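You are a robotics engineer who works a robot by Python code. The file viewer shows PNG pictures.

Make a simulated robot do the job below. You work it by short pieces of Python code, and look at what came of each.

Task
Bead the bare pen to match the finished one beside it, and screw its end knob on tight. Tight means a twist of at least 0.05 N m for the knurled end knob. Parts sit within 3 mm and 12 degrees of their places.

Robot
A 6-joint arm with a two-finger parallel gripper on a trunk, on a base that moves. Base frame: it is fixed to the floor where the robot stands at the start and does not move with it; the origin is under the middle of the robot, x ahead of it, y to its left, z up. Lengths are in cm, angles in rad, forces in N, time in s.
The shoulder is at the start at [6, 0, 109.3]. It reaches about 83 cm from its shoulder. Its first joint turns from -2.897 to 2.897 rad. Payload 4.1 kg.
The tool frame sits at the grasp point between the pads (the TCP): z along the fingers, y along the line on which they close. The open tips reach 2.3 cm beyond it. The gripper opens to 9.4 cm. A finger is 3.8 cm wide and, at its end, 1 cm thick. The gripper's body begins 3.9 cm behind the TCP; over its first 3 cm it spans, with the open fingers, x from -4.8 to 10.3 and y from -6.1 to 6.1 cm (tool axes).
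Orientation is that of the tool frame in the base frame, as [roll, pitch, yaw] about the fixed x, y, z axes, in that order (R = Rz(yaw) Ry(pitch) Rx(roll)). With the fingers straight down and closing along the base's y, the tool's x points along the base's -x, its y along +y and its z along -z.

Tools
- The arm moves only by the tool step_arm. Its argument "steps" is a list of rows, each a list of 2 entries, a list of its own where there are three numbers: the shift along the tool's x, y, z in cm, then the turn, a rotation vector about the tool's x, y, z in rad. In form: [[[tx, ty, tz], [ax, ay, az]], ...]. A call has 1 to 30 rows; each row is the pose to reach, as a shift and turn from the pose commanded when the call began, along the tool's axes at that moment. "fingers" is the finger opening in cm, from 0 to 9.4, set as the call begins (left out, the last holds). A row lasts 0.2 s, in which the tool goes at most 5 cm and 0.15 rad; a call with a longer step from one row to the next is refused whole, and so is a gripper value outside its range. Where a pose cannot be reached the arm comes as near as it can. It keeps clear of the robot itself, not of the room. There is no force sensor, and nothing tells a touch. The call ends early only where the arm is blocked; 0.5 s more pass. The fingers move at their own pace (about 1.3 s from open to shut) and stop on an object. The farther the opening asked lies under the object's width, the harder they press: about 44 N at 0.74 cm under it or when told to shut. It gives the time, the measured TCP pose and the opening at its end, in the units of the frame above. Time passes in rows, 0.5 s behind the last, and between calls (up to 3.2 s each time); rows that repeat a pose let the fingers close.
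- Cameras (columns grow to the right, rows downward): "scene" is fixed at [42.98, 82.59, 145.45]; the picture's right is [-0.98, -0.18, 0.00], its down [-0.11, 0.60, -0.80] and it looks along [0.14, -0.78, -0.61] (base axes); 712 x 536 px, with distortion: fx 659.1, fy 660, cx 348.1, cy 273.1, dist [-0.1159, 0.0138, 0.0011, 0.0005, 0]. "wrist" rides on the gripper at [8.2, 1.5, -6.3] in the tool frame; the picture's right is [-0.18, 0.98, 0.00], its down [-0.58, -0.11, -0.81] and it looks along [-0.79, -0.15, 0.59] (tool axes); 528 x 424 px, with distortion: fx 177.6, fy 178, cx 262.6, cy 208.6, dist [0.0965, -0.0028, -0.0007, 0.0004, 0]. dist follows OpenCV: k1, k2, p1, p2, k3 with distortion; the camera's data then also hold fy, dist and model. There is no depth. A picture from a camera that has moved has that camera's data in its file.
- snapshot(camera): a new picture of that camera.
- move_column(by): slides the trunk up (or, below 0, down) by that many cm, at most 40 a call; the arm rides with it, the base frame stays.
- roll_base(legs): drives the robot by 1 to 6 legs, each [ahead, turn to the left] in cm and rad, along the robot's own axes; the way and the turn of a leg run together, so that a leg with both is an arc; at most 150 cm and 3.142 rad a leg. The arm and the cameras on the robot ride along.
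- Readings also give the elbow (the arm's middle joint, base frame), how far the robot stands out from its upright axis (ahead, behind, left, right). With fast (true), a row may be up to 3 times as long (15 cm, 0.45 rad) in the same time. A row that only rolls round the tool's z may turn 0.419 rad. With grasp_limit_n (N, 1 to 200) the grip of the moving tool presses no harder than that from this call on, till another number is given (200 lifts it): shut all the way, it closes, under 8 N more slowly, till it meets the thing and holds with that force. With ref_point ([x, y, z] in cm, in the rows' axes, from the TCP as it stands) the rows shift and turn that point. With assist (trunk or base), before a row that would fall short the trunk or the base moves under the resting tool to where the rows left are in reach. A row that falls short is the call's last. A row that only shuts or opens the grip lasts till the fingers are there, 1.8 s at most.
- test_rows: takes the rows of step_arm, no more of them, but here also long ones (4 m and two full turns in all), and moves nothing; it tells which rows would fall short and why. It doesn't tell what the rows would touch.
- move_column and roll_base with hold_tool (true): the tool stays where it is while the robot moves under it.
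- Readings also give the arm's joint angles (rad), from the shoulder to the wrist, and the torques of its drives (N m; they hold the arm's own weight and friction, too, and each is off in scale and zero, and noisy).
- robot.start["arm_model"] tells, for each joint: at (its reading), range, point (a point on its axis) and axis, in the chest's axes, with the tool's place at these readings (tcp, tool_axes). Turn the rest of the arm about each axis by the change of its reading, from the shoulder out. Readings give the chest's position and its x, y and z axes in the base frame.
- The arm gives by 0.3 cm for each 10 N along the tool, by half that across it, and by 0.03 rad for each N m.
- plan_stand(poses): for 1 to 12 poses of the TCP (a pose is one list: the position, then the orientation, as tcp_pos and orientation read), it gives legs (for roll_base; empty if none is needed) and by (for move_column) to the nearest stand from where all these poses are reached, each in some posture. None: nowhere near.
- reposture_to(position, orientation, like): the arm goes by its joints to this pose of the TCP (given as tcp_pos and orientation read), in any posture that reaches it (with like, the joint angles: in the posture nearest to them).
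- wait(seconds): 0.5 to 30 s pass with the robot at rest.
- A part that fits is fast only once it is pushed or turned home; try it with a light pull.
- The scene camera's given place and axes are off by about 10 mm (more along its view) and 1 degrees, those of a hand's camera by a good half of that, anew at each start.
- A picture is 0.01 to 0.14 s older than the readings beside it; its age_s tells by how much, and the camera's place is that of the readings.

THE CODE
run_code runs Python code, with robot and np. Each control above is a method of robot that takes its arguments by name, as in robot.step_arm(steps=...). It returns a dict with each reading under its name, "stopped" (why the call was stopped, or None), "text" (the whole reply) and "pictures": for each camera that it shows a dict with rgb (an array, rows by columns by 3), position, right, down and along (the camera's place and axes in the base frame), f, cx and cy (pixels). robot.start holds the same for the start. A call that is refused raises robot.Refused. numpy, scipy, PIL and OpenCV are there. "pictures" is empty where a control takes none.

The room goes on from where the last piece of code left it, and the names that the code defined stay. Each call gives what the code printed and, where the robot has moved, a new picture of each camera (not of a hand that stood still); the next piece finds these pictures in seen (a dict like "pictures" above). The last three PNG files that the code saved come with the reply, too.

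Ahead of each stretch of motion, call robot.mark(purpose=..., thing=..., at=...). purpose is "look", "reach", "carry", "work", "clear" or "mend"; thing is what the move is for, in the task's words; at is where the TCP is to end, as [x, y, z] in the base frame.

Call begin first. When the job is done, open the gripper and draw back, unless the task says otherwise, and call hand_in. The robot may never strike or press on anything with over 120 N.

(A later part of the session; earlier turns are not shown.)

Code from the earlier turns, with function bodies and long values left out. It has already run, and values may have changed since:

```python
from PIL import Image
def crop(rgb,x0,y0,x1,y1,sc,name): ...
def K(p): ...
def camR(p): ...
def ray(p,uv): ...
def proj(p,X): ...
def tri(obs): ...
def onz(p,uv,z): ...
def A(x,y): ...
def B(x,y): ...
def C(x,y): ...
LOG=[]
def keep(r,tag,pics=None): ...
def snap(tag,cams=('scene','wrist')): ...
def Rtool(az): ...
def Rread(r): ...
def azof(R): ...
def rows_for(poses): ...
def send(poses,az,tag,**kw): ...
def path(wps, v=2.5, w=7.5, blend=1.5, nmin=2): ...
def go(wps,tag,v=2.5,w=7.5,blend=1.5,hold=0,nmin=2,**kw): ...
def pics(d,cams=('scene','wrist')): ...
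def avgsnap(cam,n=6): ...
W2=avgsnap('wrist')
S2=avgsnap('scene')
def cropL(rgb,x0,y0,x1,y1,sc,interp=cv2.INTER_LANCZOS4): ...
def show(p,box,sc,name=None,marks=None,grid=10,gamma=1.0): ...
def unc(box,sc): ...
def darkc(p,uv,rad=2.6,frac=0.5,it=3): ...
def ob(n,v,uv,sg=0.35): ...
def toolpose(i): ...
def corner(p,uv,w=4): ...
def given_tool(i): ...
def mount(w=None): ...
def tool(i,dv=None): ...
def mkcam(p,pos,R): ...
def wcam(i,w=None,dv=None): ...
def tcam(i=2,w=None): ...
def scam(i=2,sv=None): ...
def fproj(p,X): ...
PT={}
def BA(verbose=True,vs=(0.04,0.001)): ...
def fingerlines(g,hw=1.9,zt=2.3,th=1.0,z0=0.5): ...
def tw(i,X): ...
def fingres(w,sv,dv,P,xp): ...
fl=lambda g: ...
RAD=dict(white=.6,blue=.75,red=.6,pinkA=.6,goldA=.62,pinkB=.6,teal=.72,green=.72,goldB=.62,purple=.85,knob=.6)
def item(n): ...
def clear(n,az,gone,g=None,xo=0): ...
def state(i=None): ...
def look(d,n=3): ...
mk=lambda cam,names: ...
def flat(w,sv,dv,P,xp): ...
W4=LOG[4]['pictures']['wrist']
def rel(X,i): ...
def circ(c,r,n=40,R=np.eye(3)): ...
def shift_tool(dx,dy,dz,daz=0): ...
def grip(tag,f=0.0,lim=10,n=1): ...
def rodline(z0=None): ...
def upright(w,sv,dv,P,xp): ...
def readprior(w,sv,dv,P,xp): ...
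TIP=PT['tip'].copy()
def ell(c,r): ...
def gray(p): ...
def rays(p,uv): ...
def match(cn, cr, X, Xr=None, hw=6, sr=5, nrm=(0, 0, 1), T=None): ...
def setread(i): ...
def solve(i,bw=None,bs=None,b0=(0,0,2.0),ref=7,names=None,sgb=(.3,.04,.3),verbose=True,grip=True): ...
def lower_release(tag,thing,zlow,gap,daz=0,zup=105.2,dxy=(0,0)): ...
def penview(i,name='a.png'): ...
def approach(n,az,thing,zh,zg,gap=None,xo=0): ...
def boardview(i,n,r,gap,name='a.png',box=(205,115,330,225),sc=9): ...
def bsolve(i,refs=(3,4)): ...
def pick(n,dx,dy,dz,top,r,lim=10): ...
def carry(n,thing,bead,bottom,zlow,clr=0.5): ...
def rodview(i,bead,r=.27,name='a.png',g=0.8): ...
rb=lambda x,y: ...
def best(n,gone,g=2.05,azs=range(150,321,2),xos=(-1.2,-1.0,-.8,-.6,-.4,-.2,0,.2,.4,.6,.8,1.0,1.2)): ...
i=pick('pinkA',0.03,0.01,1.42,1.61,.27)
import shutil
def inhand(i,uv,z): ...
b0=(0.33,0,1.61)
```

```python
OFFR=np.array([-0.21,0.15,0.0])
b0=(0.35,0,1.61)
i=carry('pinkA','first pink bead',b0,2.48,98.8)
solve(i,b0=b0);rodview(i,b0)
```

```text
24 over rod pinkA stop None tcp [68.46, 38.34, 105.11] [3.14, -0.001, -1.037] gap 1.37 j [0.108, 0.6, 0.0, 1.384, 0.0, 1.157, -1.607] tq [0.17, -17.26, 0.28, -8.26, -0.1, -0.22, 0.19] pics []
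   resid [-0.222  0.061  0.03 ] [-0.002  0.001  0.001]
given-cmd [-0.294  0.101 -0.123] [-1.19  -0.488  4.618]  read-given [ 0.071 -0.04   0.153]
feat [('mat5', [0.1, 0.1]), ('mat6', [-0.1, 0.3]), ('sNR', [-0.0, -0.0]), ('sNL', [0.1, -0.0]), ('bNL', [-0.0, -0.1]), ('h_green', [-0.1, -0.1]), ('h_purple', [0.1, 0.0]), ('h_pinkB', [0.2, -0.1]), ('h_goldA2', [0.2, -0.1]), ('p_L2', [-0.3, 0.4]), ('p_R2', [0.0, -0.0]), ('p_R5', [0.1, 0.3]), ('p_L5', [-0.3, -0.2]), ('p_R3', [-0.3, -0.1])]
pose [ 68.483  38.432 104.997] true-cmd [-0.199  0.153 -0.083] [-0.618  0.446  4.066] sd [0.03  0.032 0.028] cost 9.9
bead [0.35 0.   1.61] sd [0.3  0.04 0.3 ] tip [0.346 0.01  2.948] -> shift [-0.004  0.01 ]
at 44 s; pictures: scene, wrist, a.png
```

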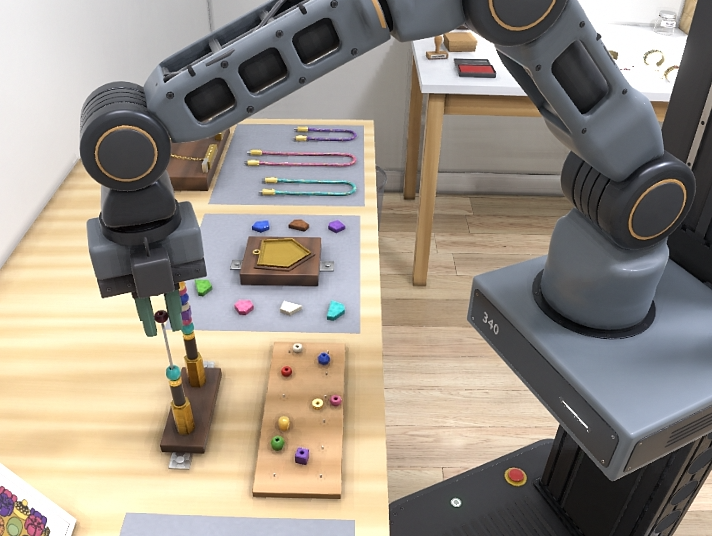

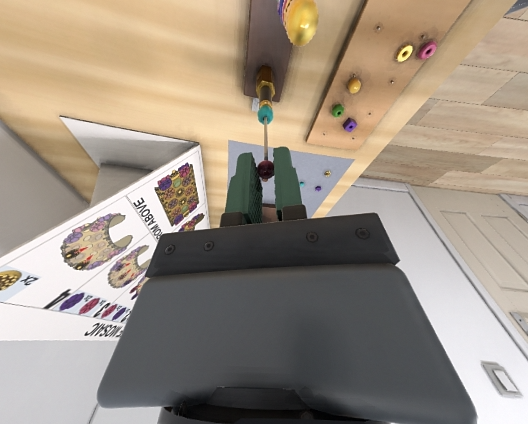

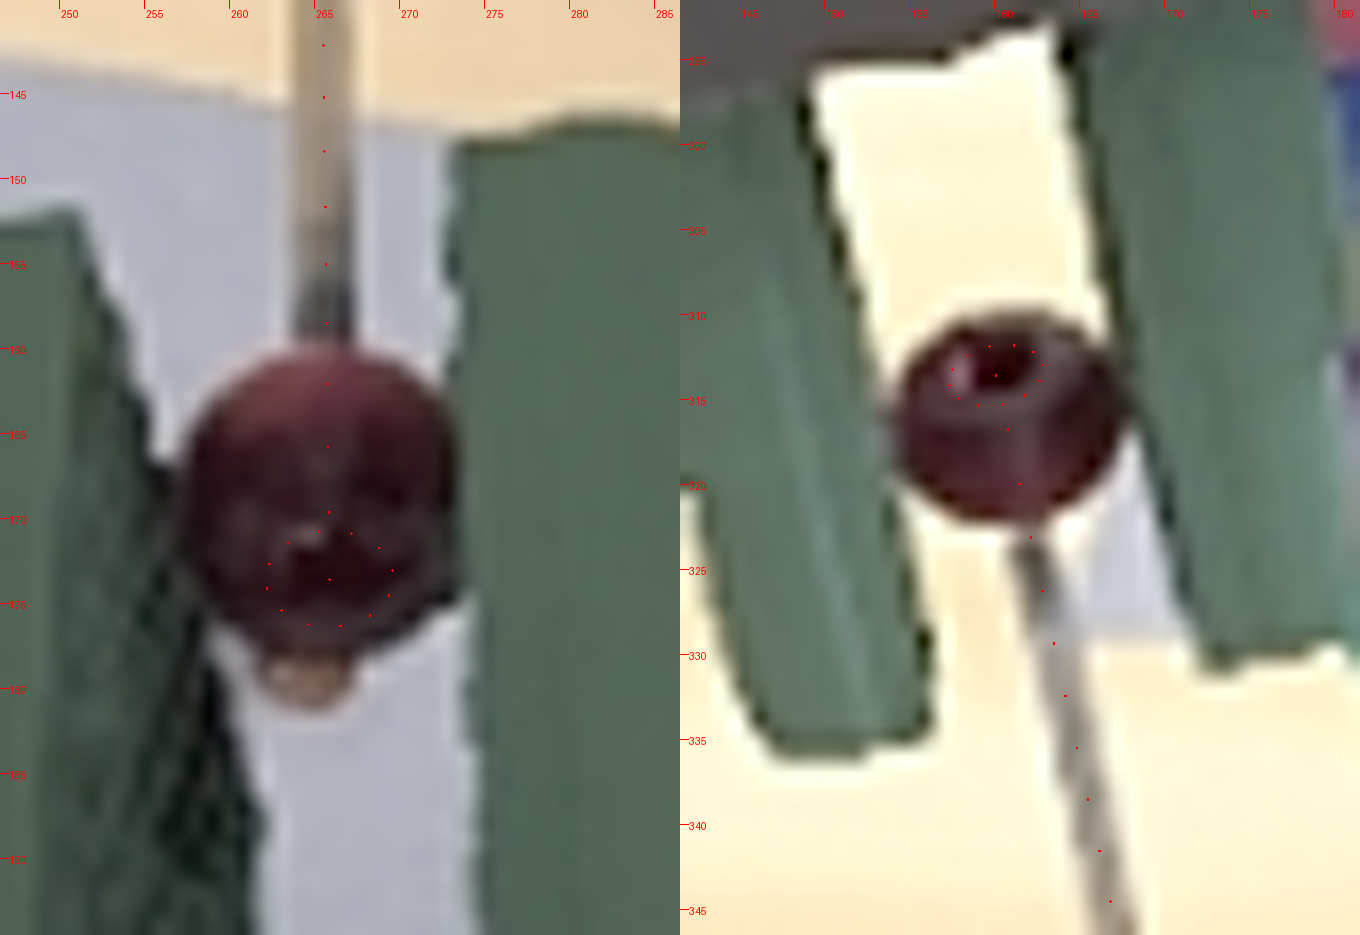

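```python
def thread(n,i,bw,bs,bc0,top,extra=0.45):
    bc=solve(i,bw=bw,bs=bs,b0=bc0,verbose=False);tp=rel(TIP,i);sh=(tp-bc)[:2];print('centre',bc,'tip',tp,'shift',sh)
    assert np.abs(sh).max()<0.2
    dz=tp[2]-top+extra
    i=look(go([shift_tool(sh[0],sh[1],0.2),shift_tool(sh[0],sh[1],dz)],'thread '+n,v=0.55,nmin=3,blend=0.8))
    bt=np.array([bc[0],bc[1],top]);solve(i,b0=bt,verbose=False);print('tip',rel(TIP,i));rodview(i,bt);return i
i=thread('pinkA',i,(265.7,169.2),(160.7,316.1),(0.35,0,2.03),1.6)
```

```text
centre [0.423 0.001 1.994] tip [0.346 0.009 2.947] shift [-0.077  0.008]
25 thread pinkA stop None tcp [68.43, 38.38, 103.33] [3.14, -0.001, -1.037] gap 1.37 j [0.106, 0.62, 0.0, 1.407, 0.0, 1.115, -1.606] tq [0.05, -16.71, 0.23, -7.98, -0.13, -0.22, 0.15] pics []
   resid [-0.206  0.039  0.047] [-0.002  0.001  0.001]
given-cmd [-0.343  0.073 -0.076] [-0.252  0.484  1.923]  read-given [ 0.136 -0.034  0.123]
tip [0.407 0.018 1.187]
at 46 s; pictures: scene, wrist, a.png
```

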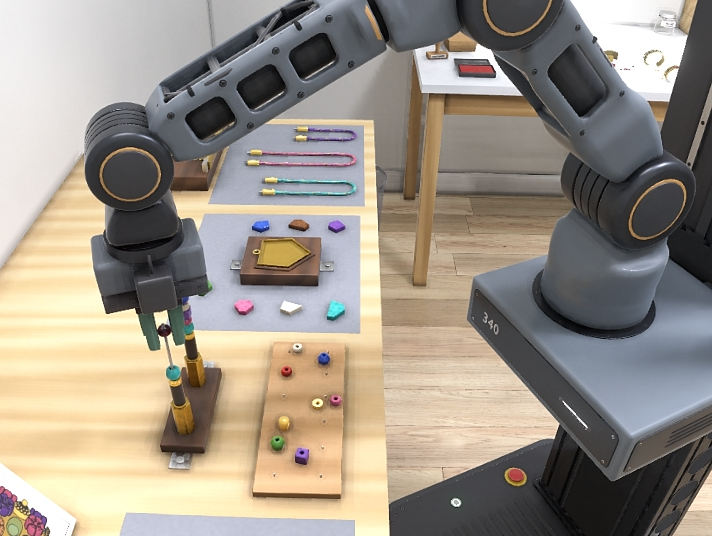

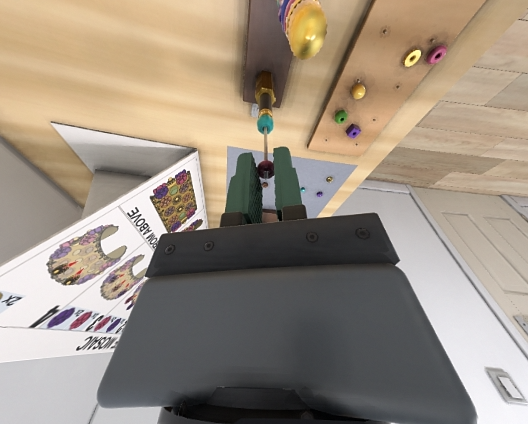

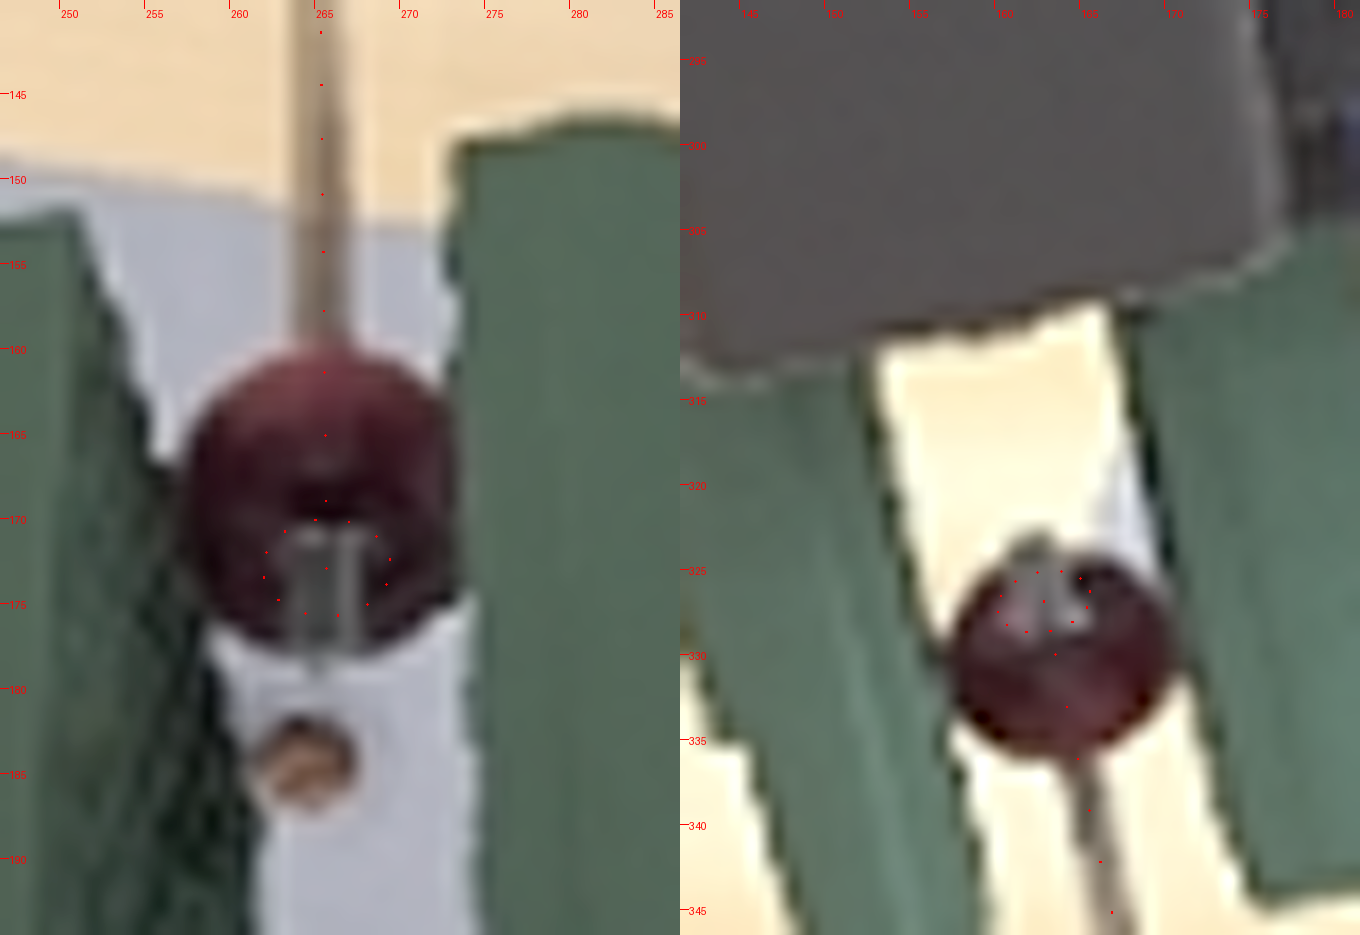

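```python
i=lower_release('pinkA','first pink bead',98.8,2.1)
penview(i)
def cube(c,yaw,w=1.25,h=1.25):
    a=np.radians(yaw);R=np.array([[np.cos(a),-np.sin(a),0],[np.sin(a),np.cos(a),0],[0,0,1]]);L=[];t=np.linspace(0,1,9)[:,None]
    V=[np.array([x*w/2,y*w/2,0]) for x,y in[(1,1),(1,-1),(-1,-1),(-1,1)]];d=np.array([0,0,-h])
    for k in range(4):
        a_,b_=V[k],V[(k+1)%4];L+=[a_+(b_-a_)*t,a_+d+(b_-a_)*t,a_+d*t]
    return np.asarray(c)+np.vstack(L)@R.T
q2=unc((210,0),5)
cs=np.array([onz(wcam(3),q2(*xy),PT['h_purple'][2]) for xy in[(953,256),(1128,192),(1058,366),(908,413)]]);print(cs,cs.mean(0),PT['h_purple'])
e=np.roll(cs,-1,0)-cs;print(np.linalg.norm(e,axis=1),np.degrees(np.arctan2(e[:,1],e[:,0]))%90)
FP=tri([(scam(),unc((167,264),13)(668-442,650)),(wcam(2),(286-1-(228/13-.5),228-1-(600/13-.5))),(wcam(4),(139-(480/7-.5),423-(500/7-.5)))]);print(FP)
ims=[]
for yaw in(9.5,):
    c=FP[0]+[0,0,.62]
    ims+=[show(S2,(172,300,198,328),20,None,marks=[fproj(scam(),cube(c,yaw))]),show(W2,(255,166,281,194),20,None,marks=[fproj(wcam(2),cube(c,yaw))]),show(W4,(45,325,101,381),10,None,marks=[fproj(wcam(4),cube(c,yaw))])]
Image.fromarray(np.hstack(ims)).save('b.png')
```

```text
26 lower pinkA stop None tcp [68.38, 38.35, 98.85] [3.14, -0.001, -1.037] gap 1.37 j [0.108, 0.679, 0.0, 1.449, 0.0, 1.014, -1.607] tq [0.64, -16.9, 0.17, -7.93, -0.13, -0.22, 0.09] pics []
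   resid [-0.256  0.009  0.05 ] [-0.002  0.001  0.001]
given-cmd [-0.228  0.148 -0.19 ] [1.022 1.595 2.975]  read-given [-0.028 -0.139  0.24 ]
27 open pinkA stop None tcp [68.39, 38.35, 98.83] [3.14, -0.001, -1.037] gap 2.14 j [0.108, 0.679, 0.0, 1.449, 0.0, 1.012, -1.607] tq [0.24, -17.2, 0.36, -8.24, -0.13, -0.12, 0.12] pics []
   resid [-0.246  0.009  0.03 ] [-0.002  0.001  0.001]
28 rise pinkA stop None tcp [68.49, 38.43, 105.43] [3.14, -0.001, -1.037] gap 2.14 j [0.108, 0.597, 0.0, 1.381, 0.0, 1.164, -1.606] tq [0.15, -16.52, 0.37, -8.5, -0.13, -0.09, 0.12] pics []
   resid [-0.146  0.089  0.23 ] [-0.002  0.001  0.001]
given-cmd [-0.383  0.059  0.064] [1.35  1.875 3.44 ]  read-given [0.237 0.03  0.166]
[[53.968 38.914 87.197]
 [54.065 40.172 87.197]
 [55.323 40.111 87.197]
 [55.217 38.862 87.197]] [54.643 39.515 87.197] [54.657 39.553 87.197]
[1.262 1.26  1.254 1.251] [85.581 87.224 85.147 87.636]
(array([69.733, 31.023, 97.325]), [0.15, 0.15, 0.18])
at 50 s; pictures: scene, wrist, a.png, b.png
```

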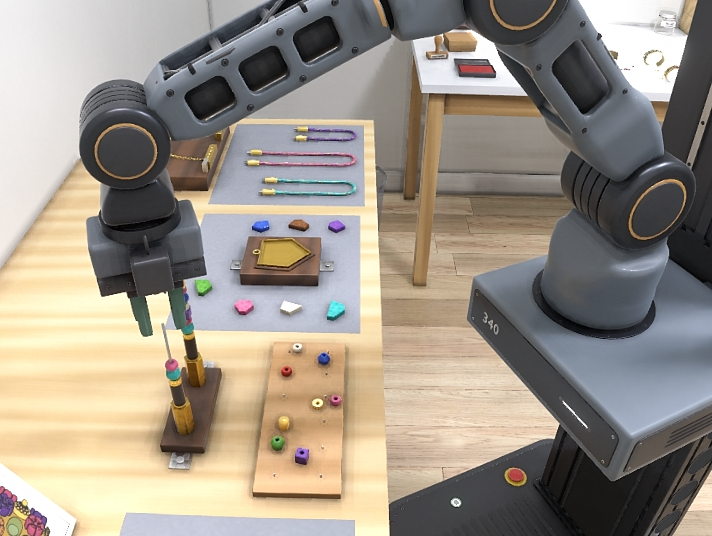

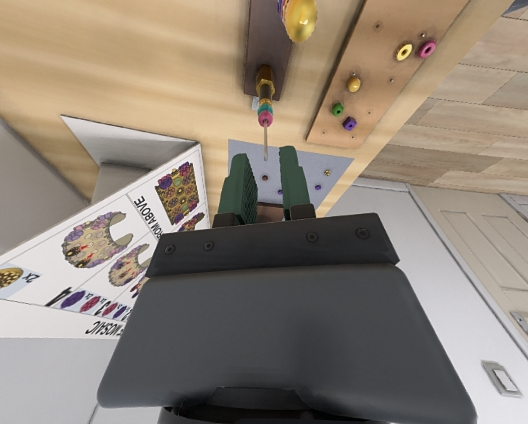

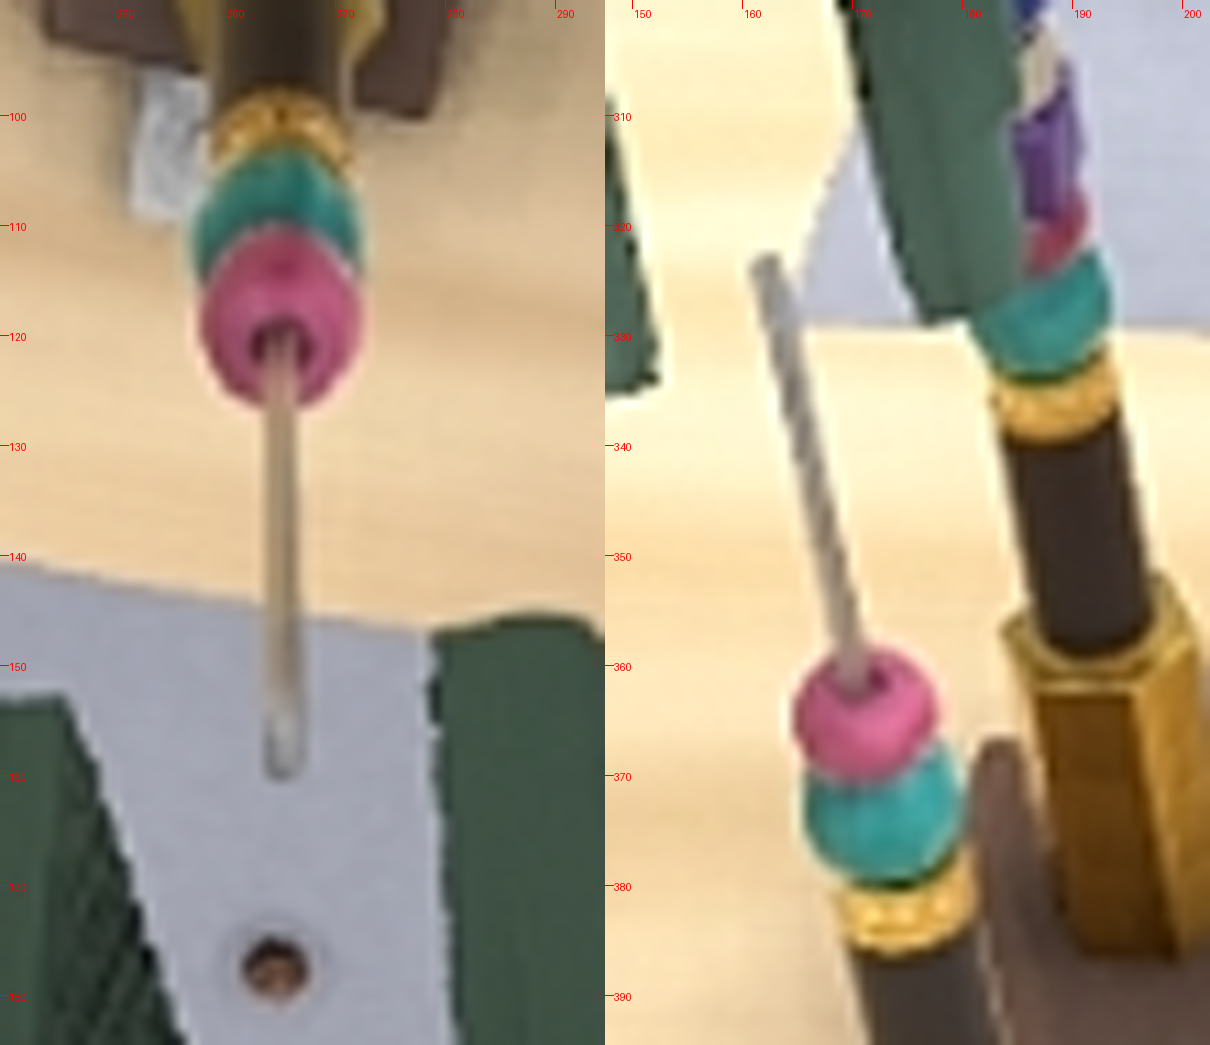

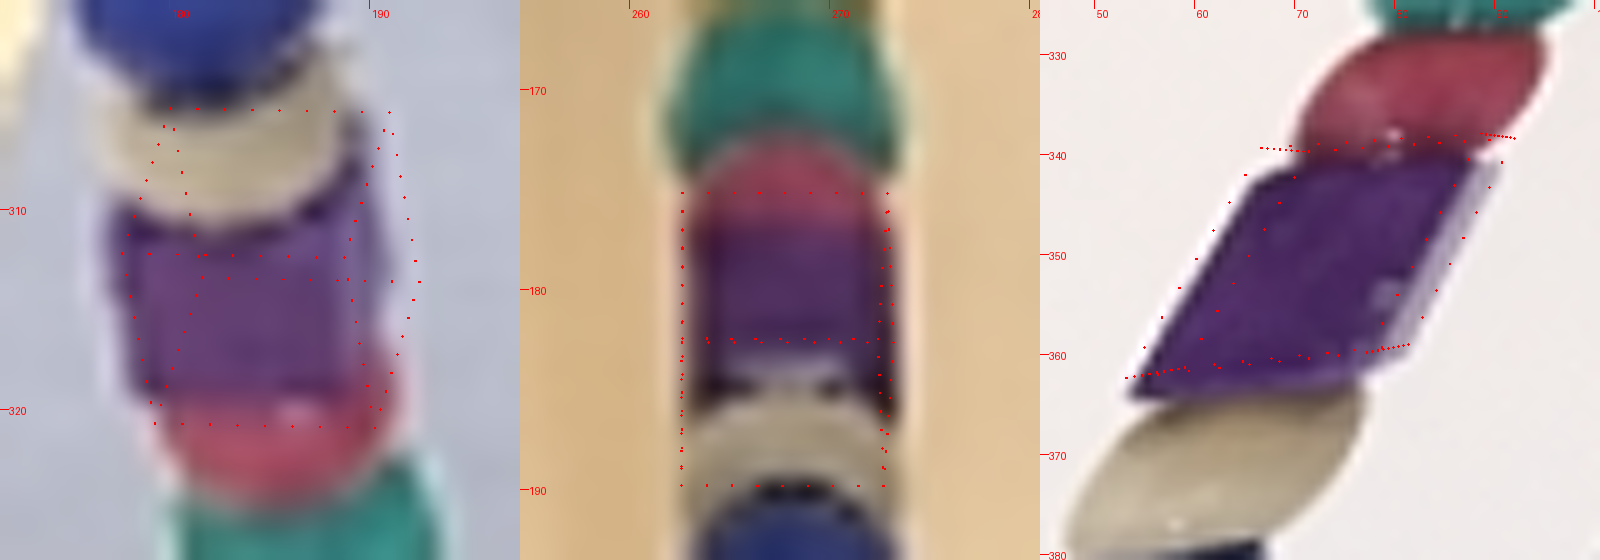

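```python
PT['h_purple'][:2]=cs.mean(0)[:2]*.5+PT['h_purple'][:2]*.5
OFF=np.array([-0.13,0.08,0.0])
i=approach('purple',266.2,'purple cube bead',89.9,88.72,xo=0.0)
bsolve(i,(3,4,13));print('purple in tool',rel(PT['h_purple'],i),[(n,rel(PT[n],i)) for n in('h_green','p_R4','p_R5')]);boardview(i,'purple',.27,2.1)
show(LOG[i]['pictures']['wrist'],(245,140,290,190),16,'b.png',marks=[fproj(wcam(i),cube(PT['h_purple'],86.4))],grid=5,gamma=.8)
```

```text
29 hover purple stop None tcp [54.55, 39.49, 89.95] [3.141, 0.003, -1.635] gap 2.14 j [-0.073, 0.576, 0.0, 1.97, 0.002, 0.593, -0.829] tq [-0.04, -14.22, 0.31, -6.16, -0.09, -0.23, 0.13] pics []
   resid [-0.23   0.036  0.05 ] [0.003 0.    0.002]
given-cmd [-0.347  0.097  0.028] [3.881 0.734 3.135]  read-given [ 0.117 -0.061  0.022]
ref 4
feat [('mat6', [-0.0, -0.0])]
pose [54.661 39.516 89.904] true-cmd [-0.12   0.062  0.004] [3.427 0.435 2.519] sd [0.037 0.092 0.081] cost 0.8
bead [0. 0. 2.] sd [0.3  0.04 0.3 ] tip [  0.453 -14.042 -12.156] -> shift [  0.453 -14.042]
purple in tool [-0.008  0.01   2.707] [('h_green', array([ 0.894, -3.113,  2.625])), ('p_R4', array([2.022, 1.735, 3.799])), ('p_R5', array([-1.659,  2.576,  3.822]))]
at 52 s; pictures: scene, wrist, a.png, b.png
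```

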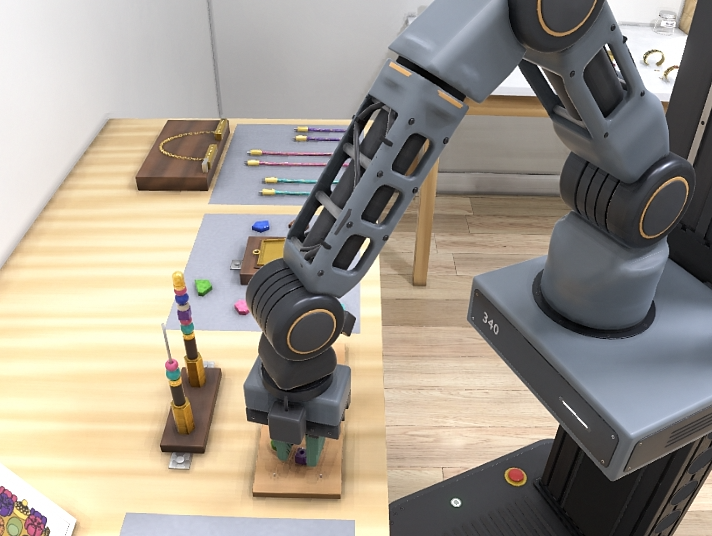

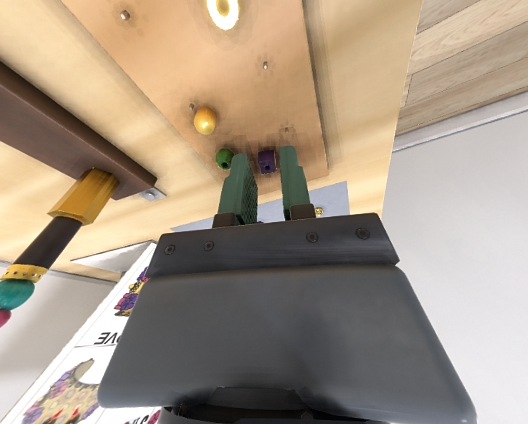

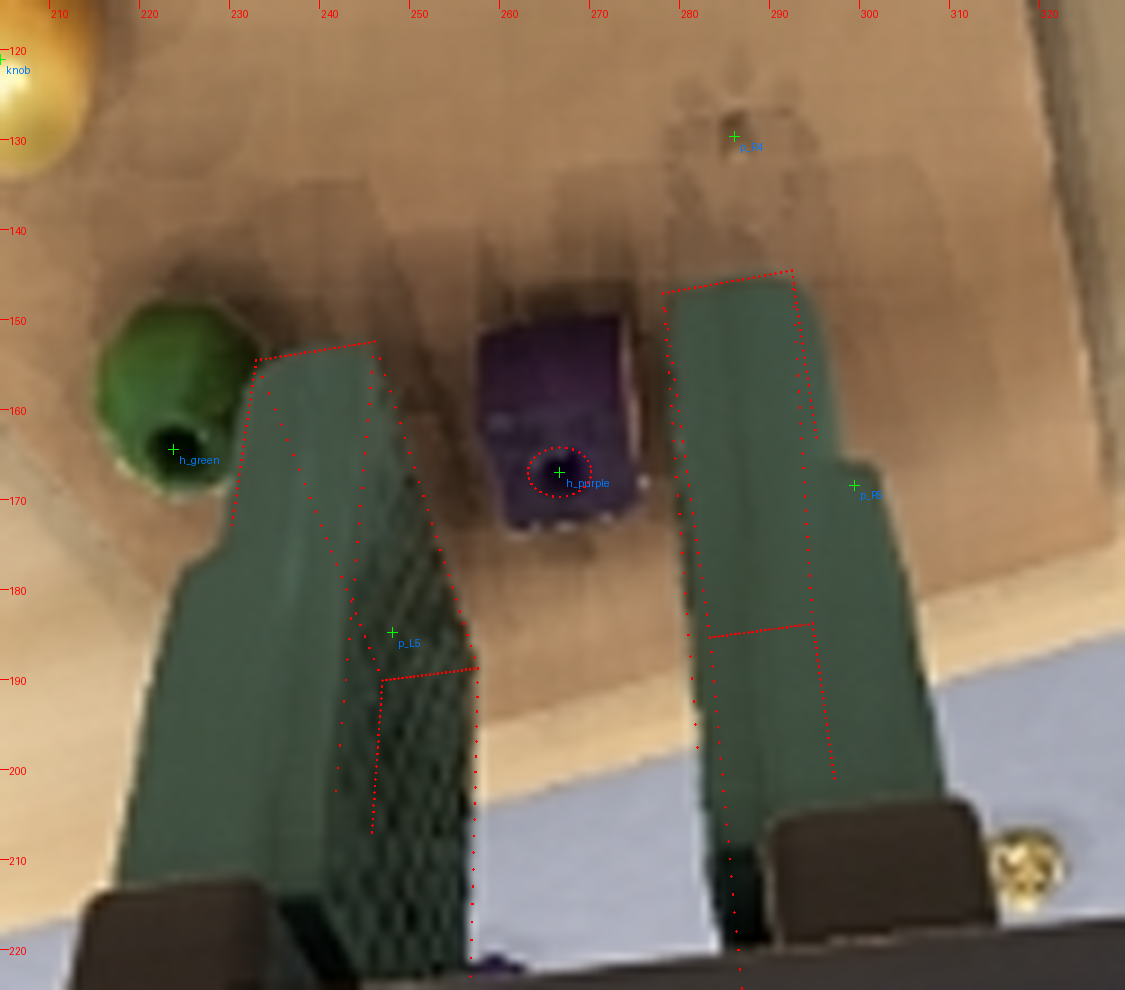

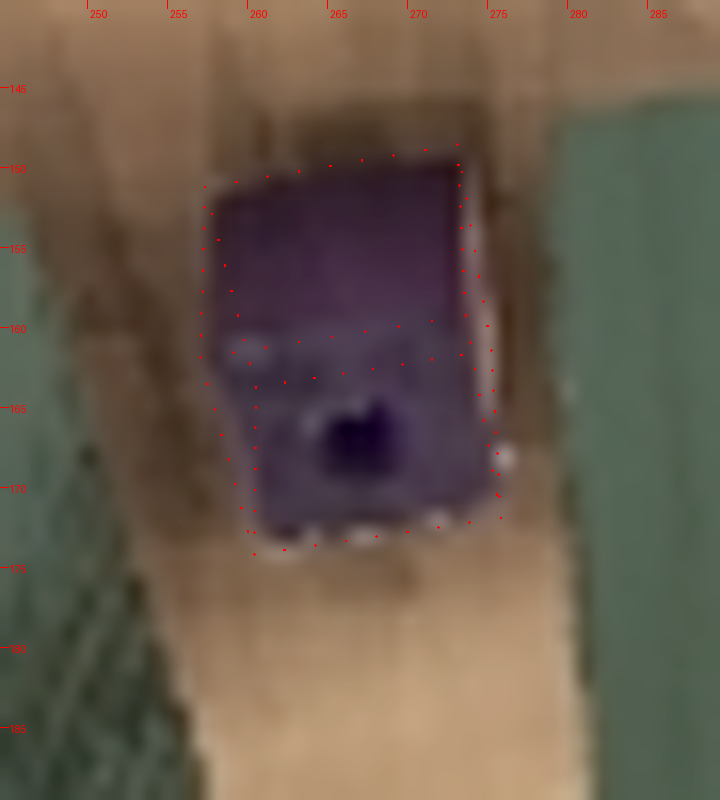

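```python
i=pick('purple',0.0,0.02,1.15,1.56,.27); shutil.copy('a.png','b.png')
assert 1.1<LOG[i]['finger_gap']<1.4
b0=(0.0,0,1.56)
i=carry('purple','purple cube bead',b0,2.84,99.8)
solve(i,b0=b0);rodview(i,b0)
```

```text
30 down purple stop None tcp [54.61, 39.49, 88.76] [3.141, 0.003, -1.635] gap 2.14 j [-0.073, 0.604, 0.0, 1.969, 0.003, 0.565, -0.829] tq [0.2, -14.29, 0.4, -6.21, -0.14, -0.16, 0.12] pics []
   resid [-0.15   0.035  0.01 ] [0.003 0.    0.002]
given-cmd [-0.259  0.052 -0.081] [ 3.669 -0.599  1.947]  read-given [ 0.108 -0.017  0.091]
31 close purple stop None tcp [54.6, 39.51, 88.75] [-3.141, 0.003, -1.635] gap 1.27 j [-0.075, 0.606, 0.0, 1.969, 0.002, 0.565, -0.827] tq [0.15, -14.4, 0.43, -6.17, -0.16, -0.16, 0.13] pics []
   resid [-0.16   0.055  0.   ] [ 0.003 -0.001  0.002]
given-cmd [-0.267  0.062 -0.09 ] [ 3.661 -1.178  2.177]  read-given [ 0.107 -0.008  0.09 ]
32 over rod purple stop None tcp [68.71, 38.06, 105.49] [3.14, 0.002, -1.037] gap 1.27 j [0.115, 0.599, 0.0, 1.375, 0.002, 1.171, -1.613] tq [0.04, -17.2, 0.34, -8.24, -0.22, -0.24, 0.19] pics []
   resid [-0.15   0.083  0.05 ] [0.001 0.002 0.001]
given-cmd [-0.291  0.21   0.043] [0.428 4.096 2.183]  read-given [ 0.141 -0.127  0.007]
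feat [('mat5', [0.0, 0.0]), ('mat6', [-0.1, -0.0]), ('sNR', [0.0, 0.0]), ('sNL', [0.1, -0.2]), ('bNL', [0.0, 0.1]), ('h_green', [-0.0, -0.1]), ('h_pinkB', [-0.0, 0.2]), ('h_goldA2', [-0.0, -0.0]), ('p_L2', [-0.2, 0.3]), ('p_R2', [0.3, -0.2]), ('p_R5', [0.3, 0.2]), ('p_L5', [-0.1, 0.1]), ('p_R3', [-0.1, -0.3])]
pose [ 68.654  38.176 105.41 ] true-cmd [-0.206  0.199 -0.03 ] [1.03  3.645 1.769] sd [0.03  0.031 0.028] cost 7.7
bead [0.   0.   1.56] sd [0.3  0.04 0.3 ] tip [0.049 0.02  3.361] -> shift [0.049 0.02 ]
at 57 s; pictures: scene, wrist, b.png, a.png
```

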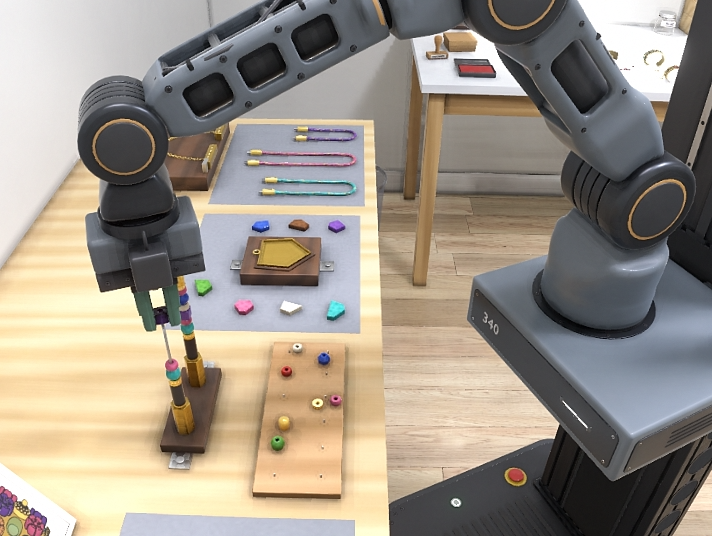

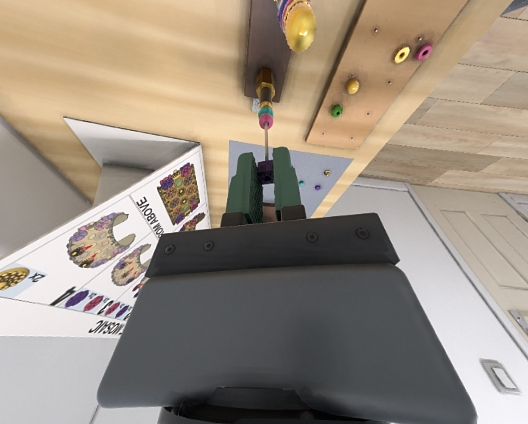

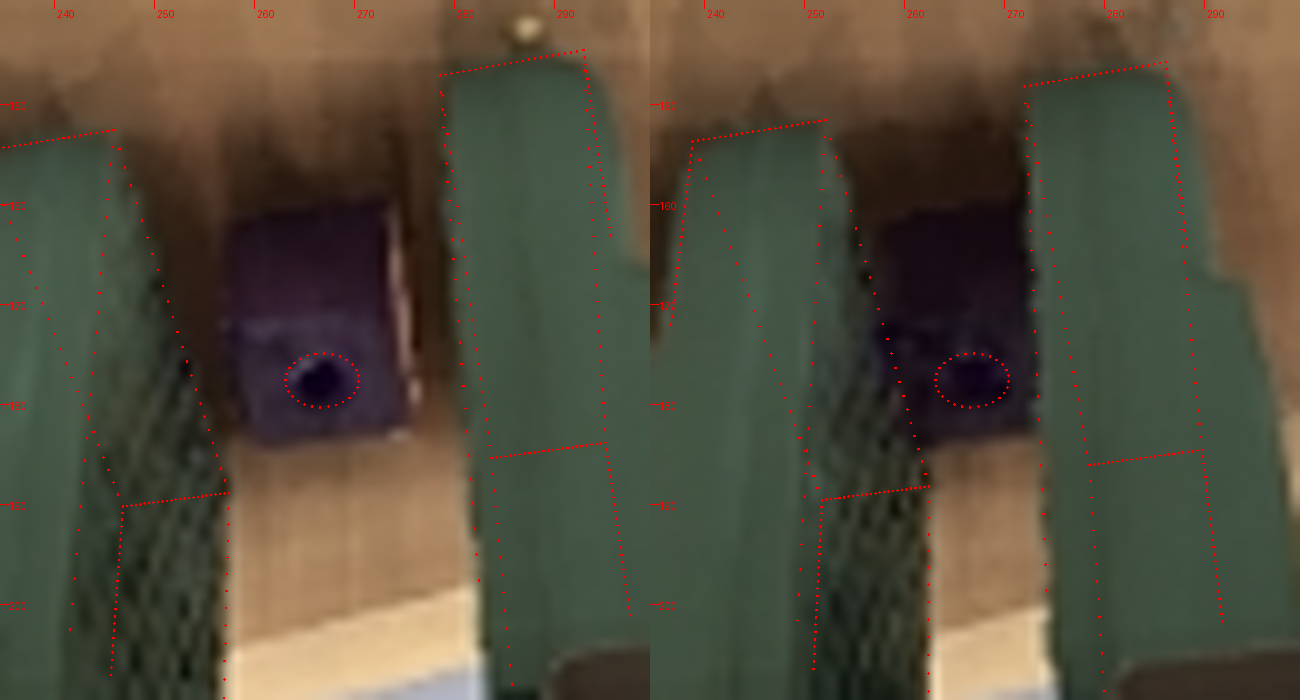

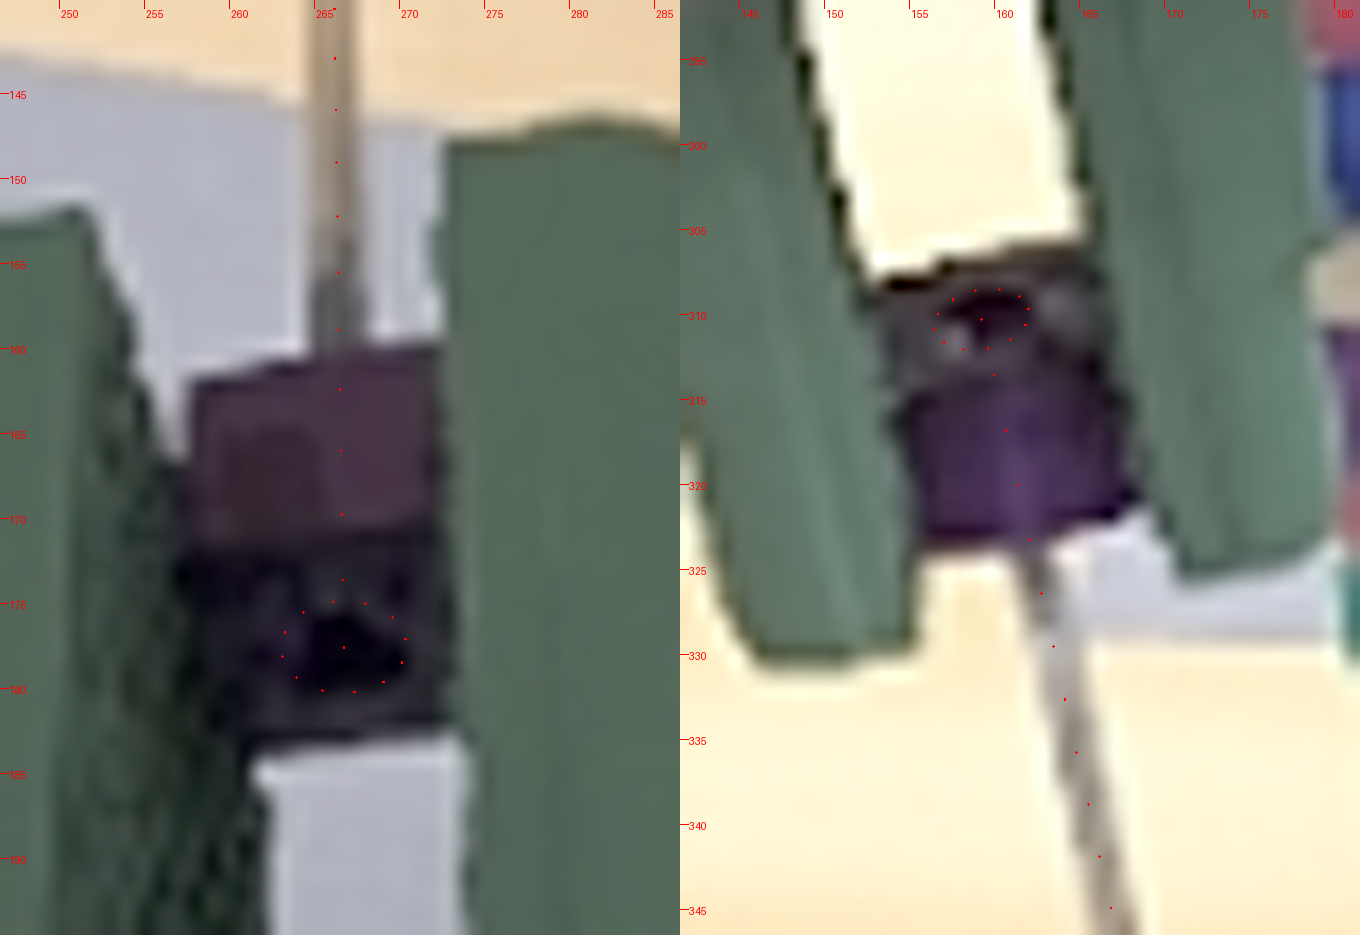

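```python
def zon(cam,uv):
    o,d=ray(cam,uv);s_=((TIP[:2]-o[:2])@d[:2])/(d[:2]@d[:2]);return o+d*s_
pv=lambda x,y:unc((148,300),11)(x-605,y);pw=unc((240,90),11)
solve(28,verbose=False)
print('stack top',zon(scam(),pv(858,682)),zon(wcam(28),pw(282,340)))
i=thread('purple',i,(266.7,177.6),(159.2,310.1),(0,0,1.56),1.56)
```

```text
stack top [68.659 38.133 96.831] [68.655 38.129 96.63 ]
centre [ 0.018 -0.001  1.545] tip [0.049 0.02  3.36 ] shift [0.032 0.022]
33 thread purple stop None tcp [68.73, 37.97, 103.41] [3.14, 0.002, -1.037] gap 1.27 j [0.117, 0.621, 0.0, 1.405, 0.002, 1.115, -1.614] tq [0.06, -16.72, 0.25, -8.26, -0.13, -0.22, 0.12] pics []
   resid [-0.127  0.031  0.22 ] [0.001 0.002 0.001]
given-cmd [-0.35   0.215  0.009] [ 3.246  1.966 -0.948]  read-given [ 0.223 -0.184  0.211]
tip [-0.085 -0.003  1.142]
at 59 s; pictures: scene, wrist, a.png
```

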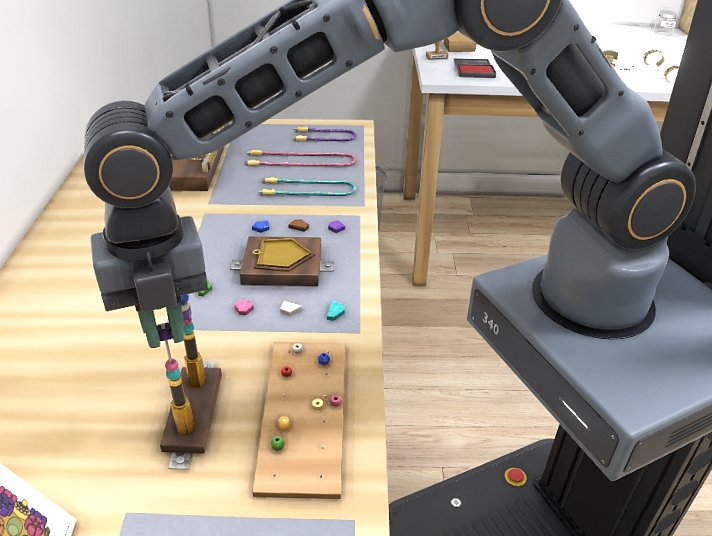

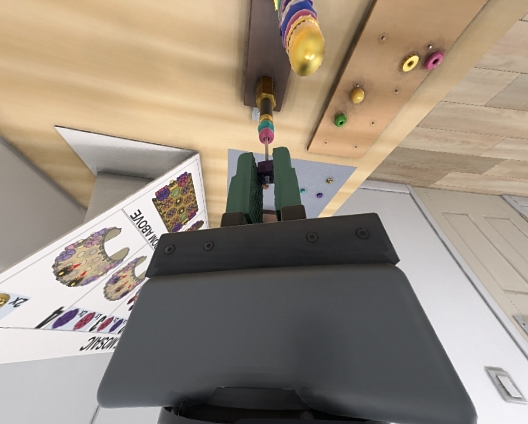

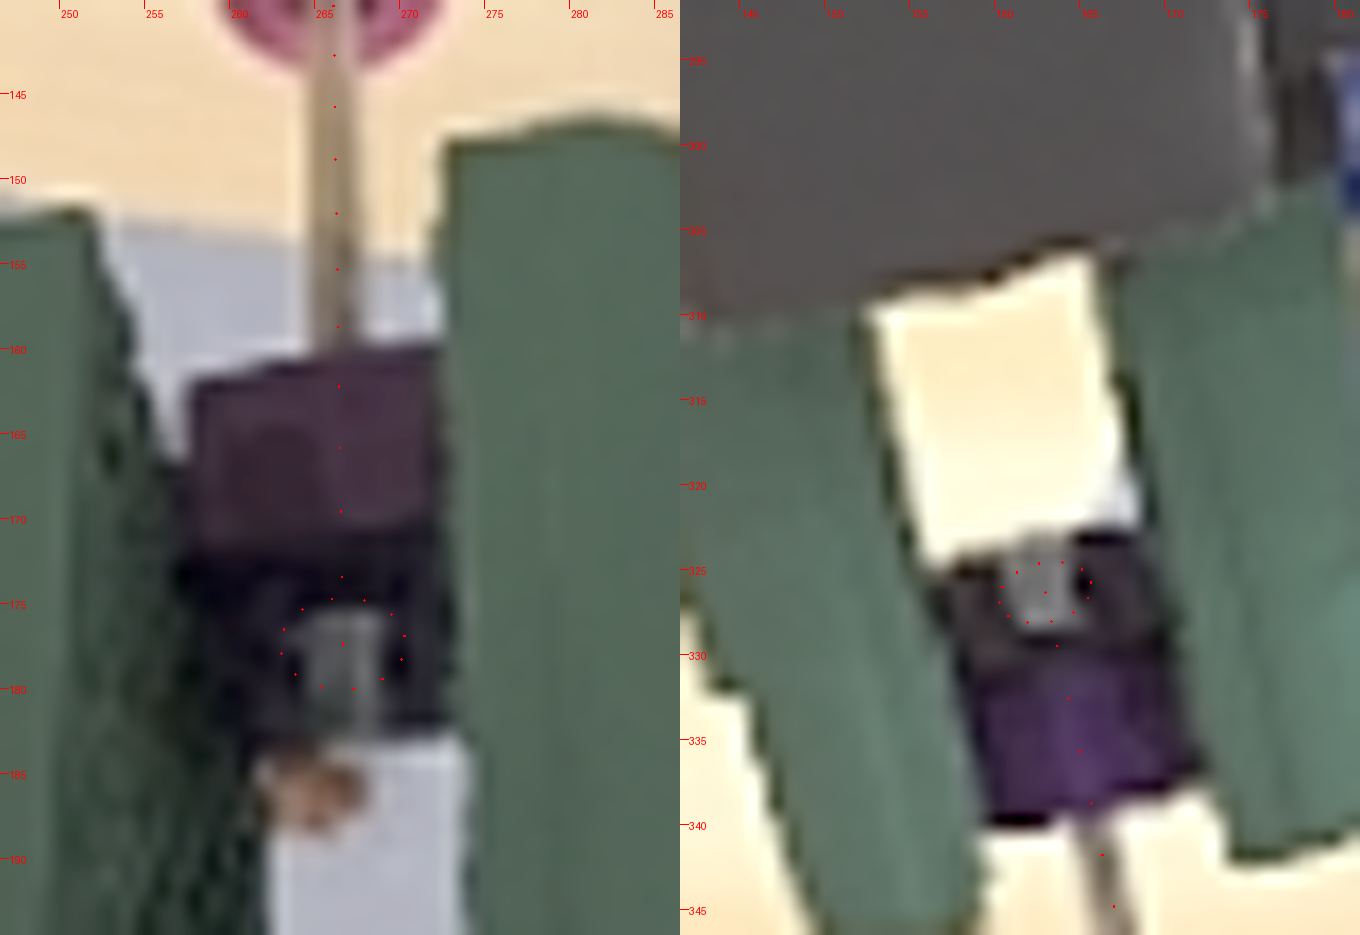

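```python
i=lower_release('purple','purple cube bead',99.75,2.1,daz=-19.5,dxy=(-0.035,0.06))
penview(i,'b.png')
print([(az,clear('white',az,['goldB','teal','pinkA','purple'],g=2.05)) for az in range(195,230,5)])
```

```text
34 lower purple stop None tcp [68.67, 38.16, 99.7] [3.139, 0.001, -1.377] gap 1.27 j [0.115, 0.665, 0.0, 1.442, 0.002, 1.035, -1.276] tq [0.12, -16.81, 0.36, -8.24, -0.12, -0.16, 0.06] pics []
   resid [-0.152  0.161 -0.05 ] [0.    0.003 0.002]
given-cmd [-0.183  0.155 -0.019] [1.543 0.716 3.08 ]  read-given [ 0.03   0.006 -0.031]
35 open purple stop None tcp [68.68, 38.17, 99.68] [3.139, 0.001, -1.377] gap 2.06 j [0.115, 0.667, 0.0, 1.442, 0.002, 1.035, -1.276] tq [0.26, -17.18, 0.24, -8.11, -0.12, -0.13, 0.1] pics []
   resid [-0.142  0.171 -0.07 ] [0.    0.003 0.002]
36 rise purple stop None tcp [68.78, 38.12, 105.28] [3.139, 0.001, -1.377] gap 2.06 j [0.115, 0.6, 0.0, 1.379, 0.002, 1.164, -1.276] tq [0.23, -16.41, 0.29, -8.76, -0.12, -0.16, 0.13] pics []
   resid [-0.042  0.121  0.08 ] [0.    0.003 0.002]
given-cmd [-0.194  0.05   0.047] [2.319 1.946 3.525]  read-given [0.152 0.071 0.033]
[(195, (0.19, 'p_L0')), (200, (0.28, 'p_L0')), (205, (0.38, 'p_L0')), (210, (0.44, 'p_L0')), (215, (0.34, 'p_L0')), (220, (0.24, 'p_L0')), (225, (0.14, 'p_L0'))]
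at 63 s; pictures: scene, wrist, b.png
```

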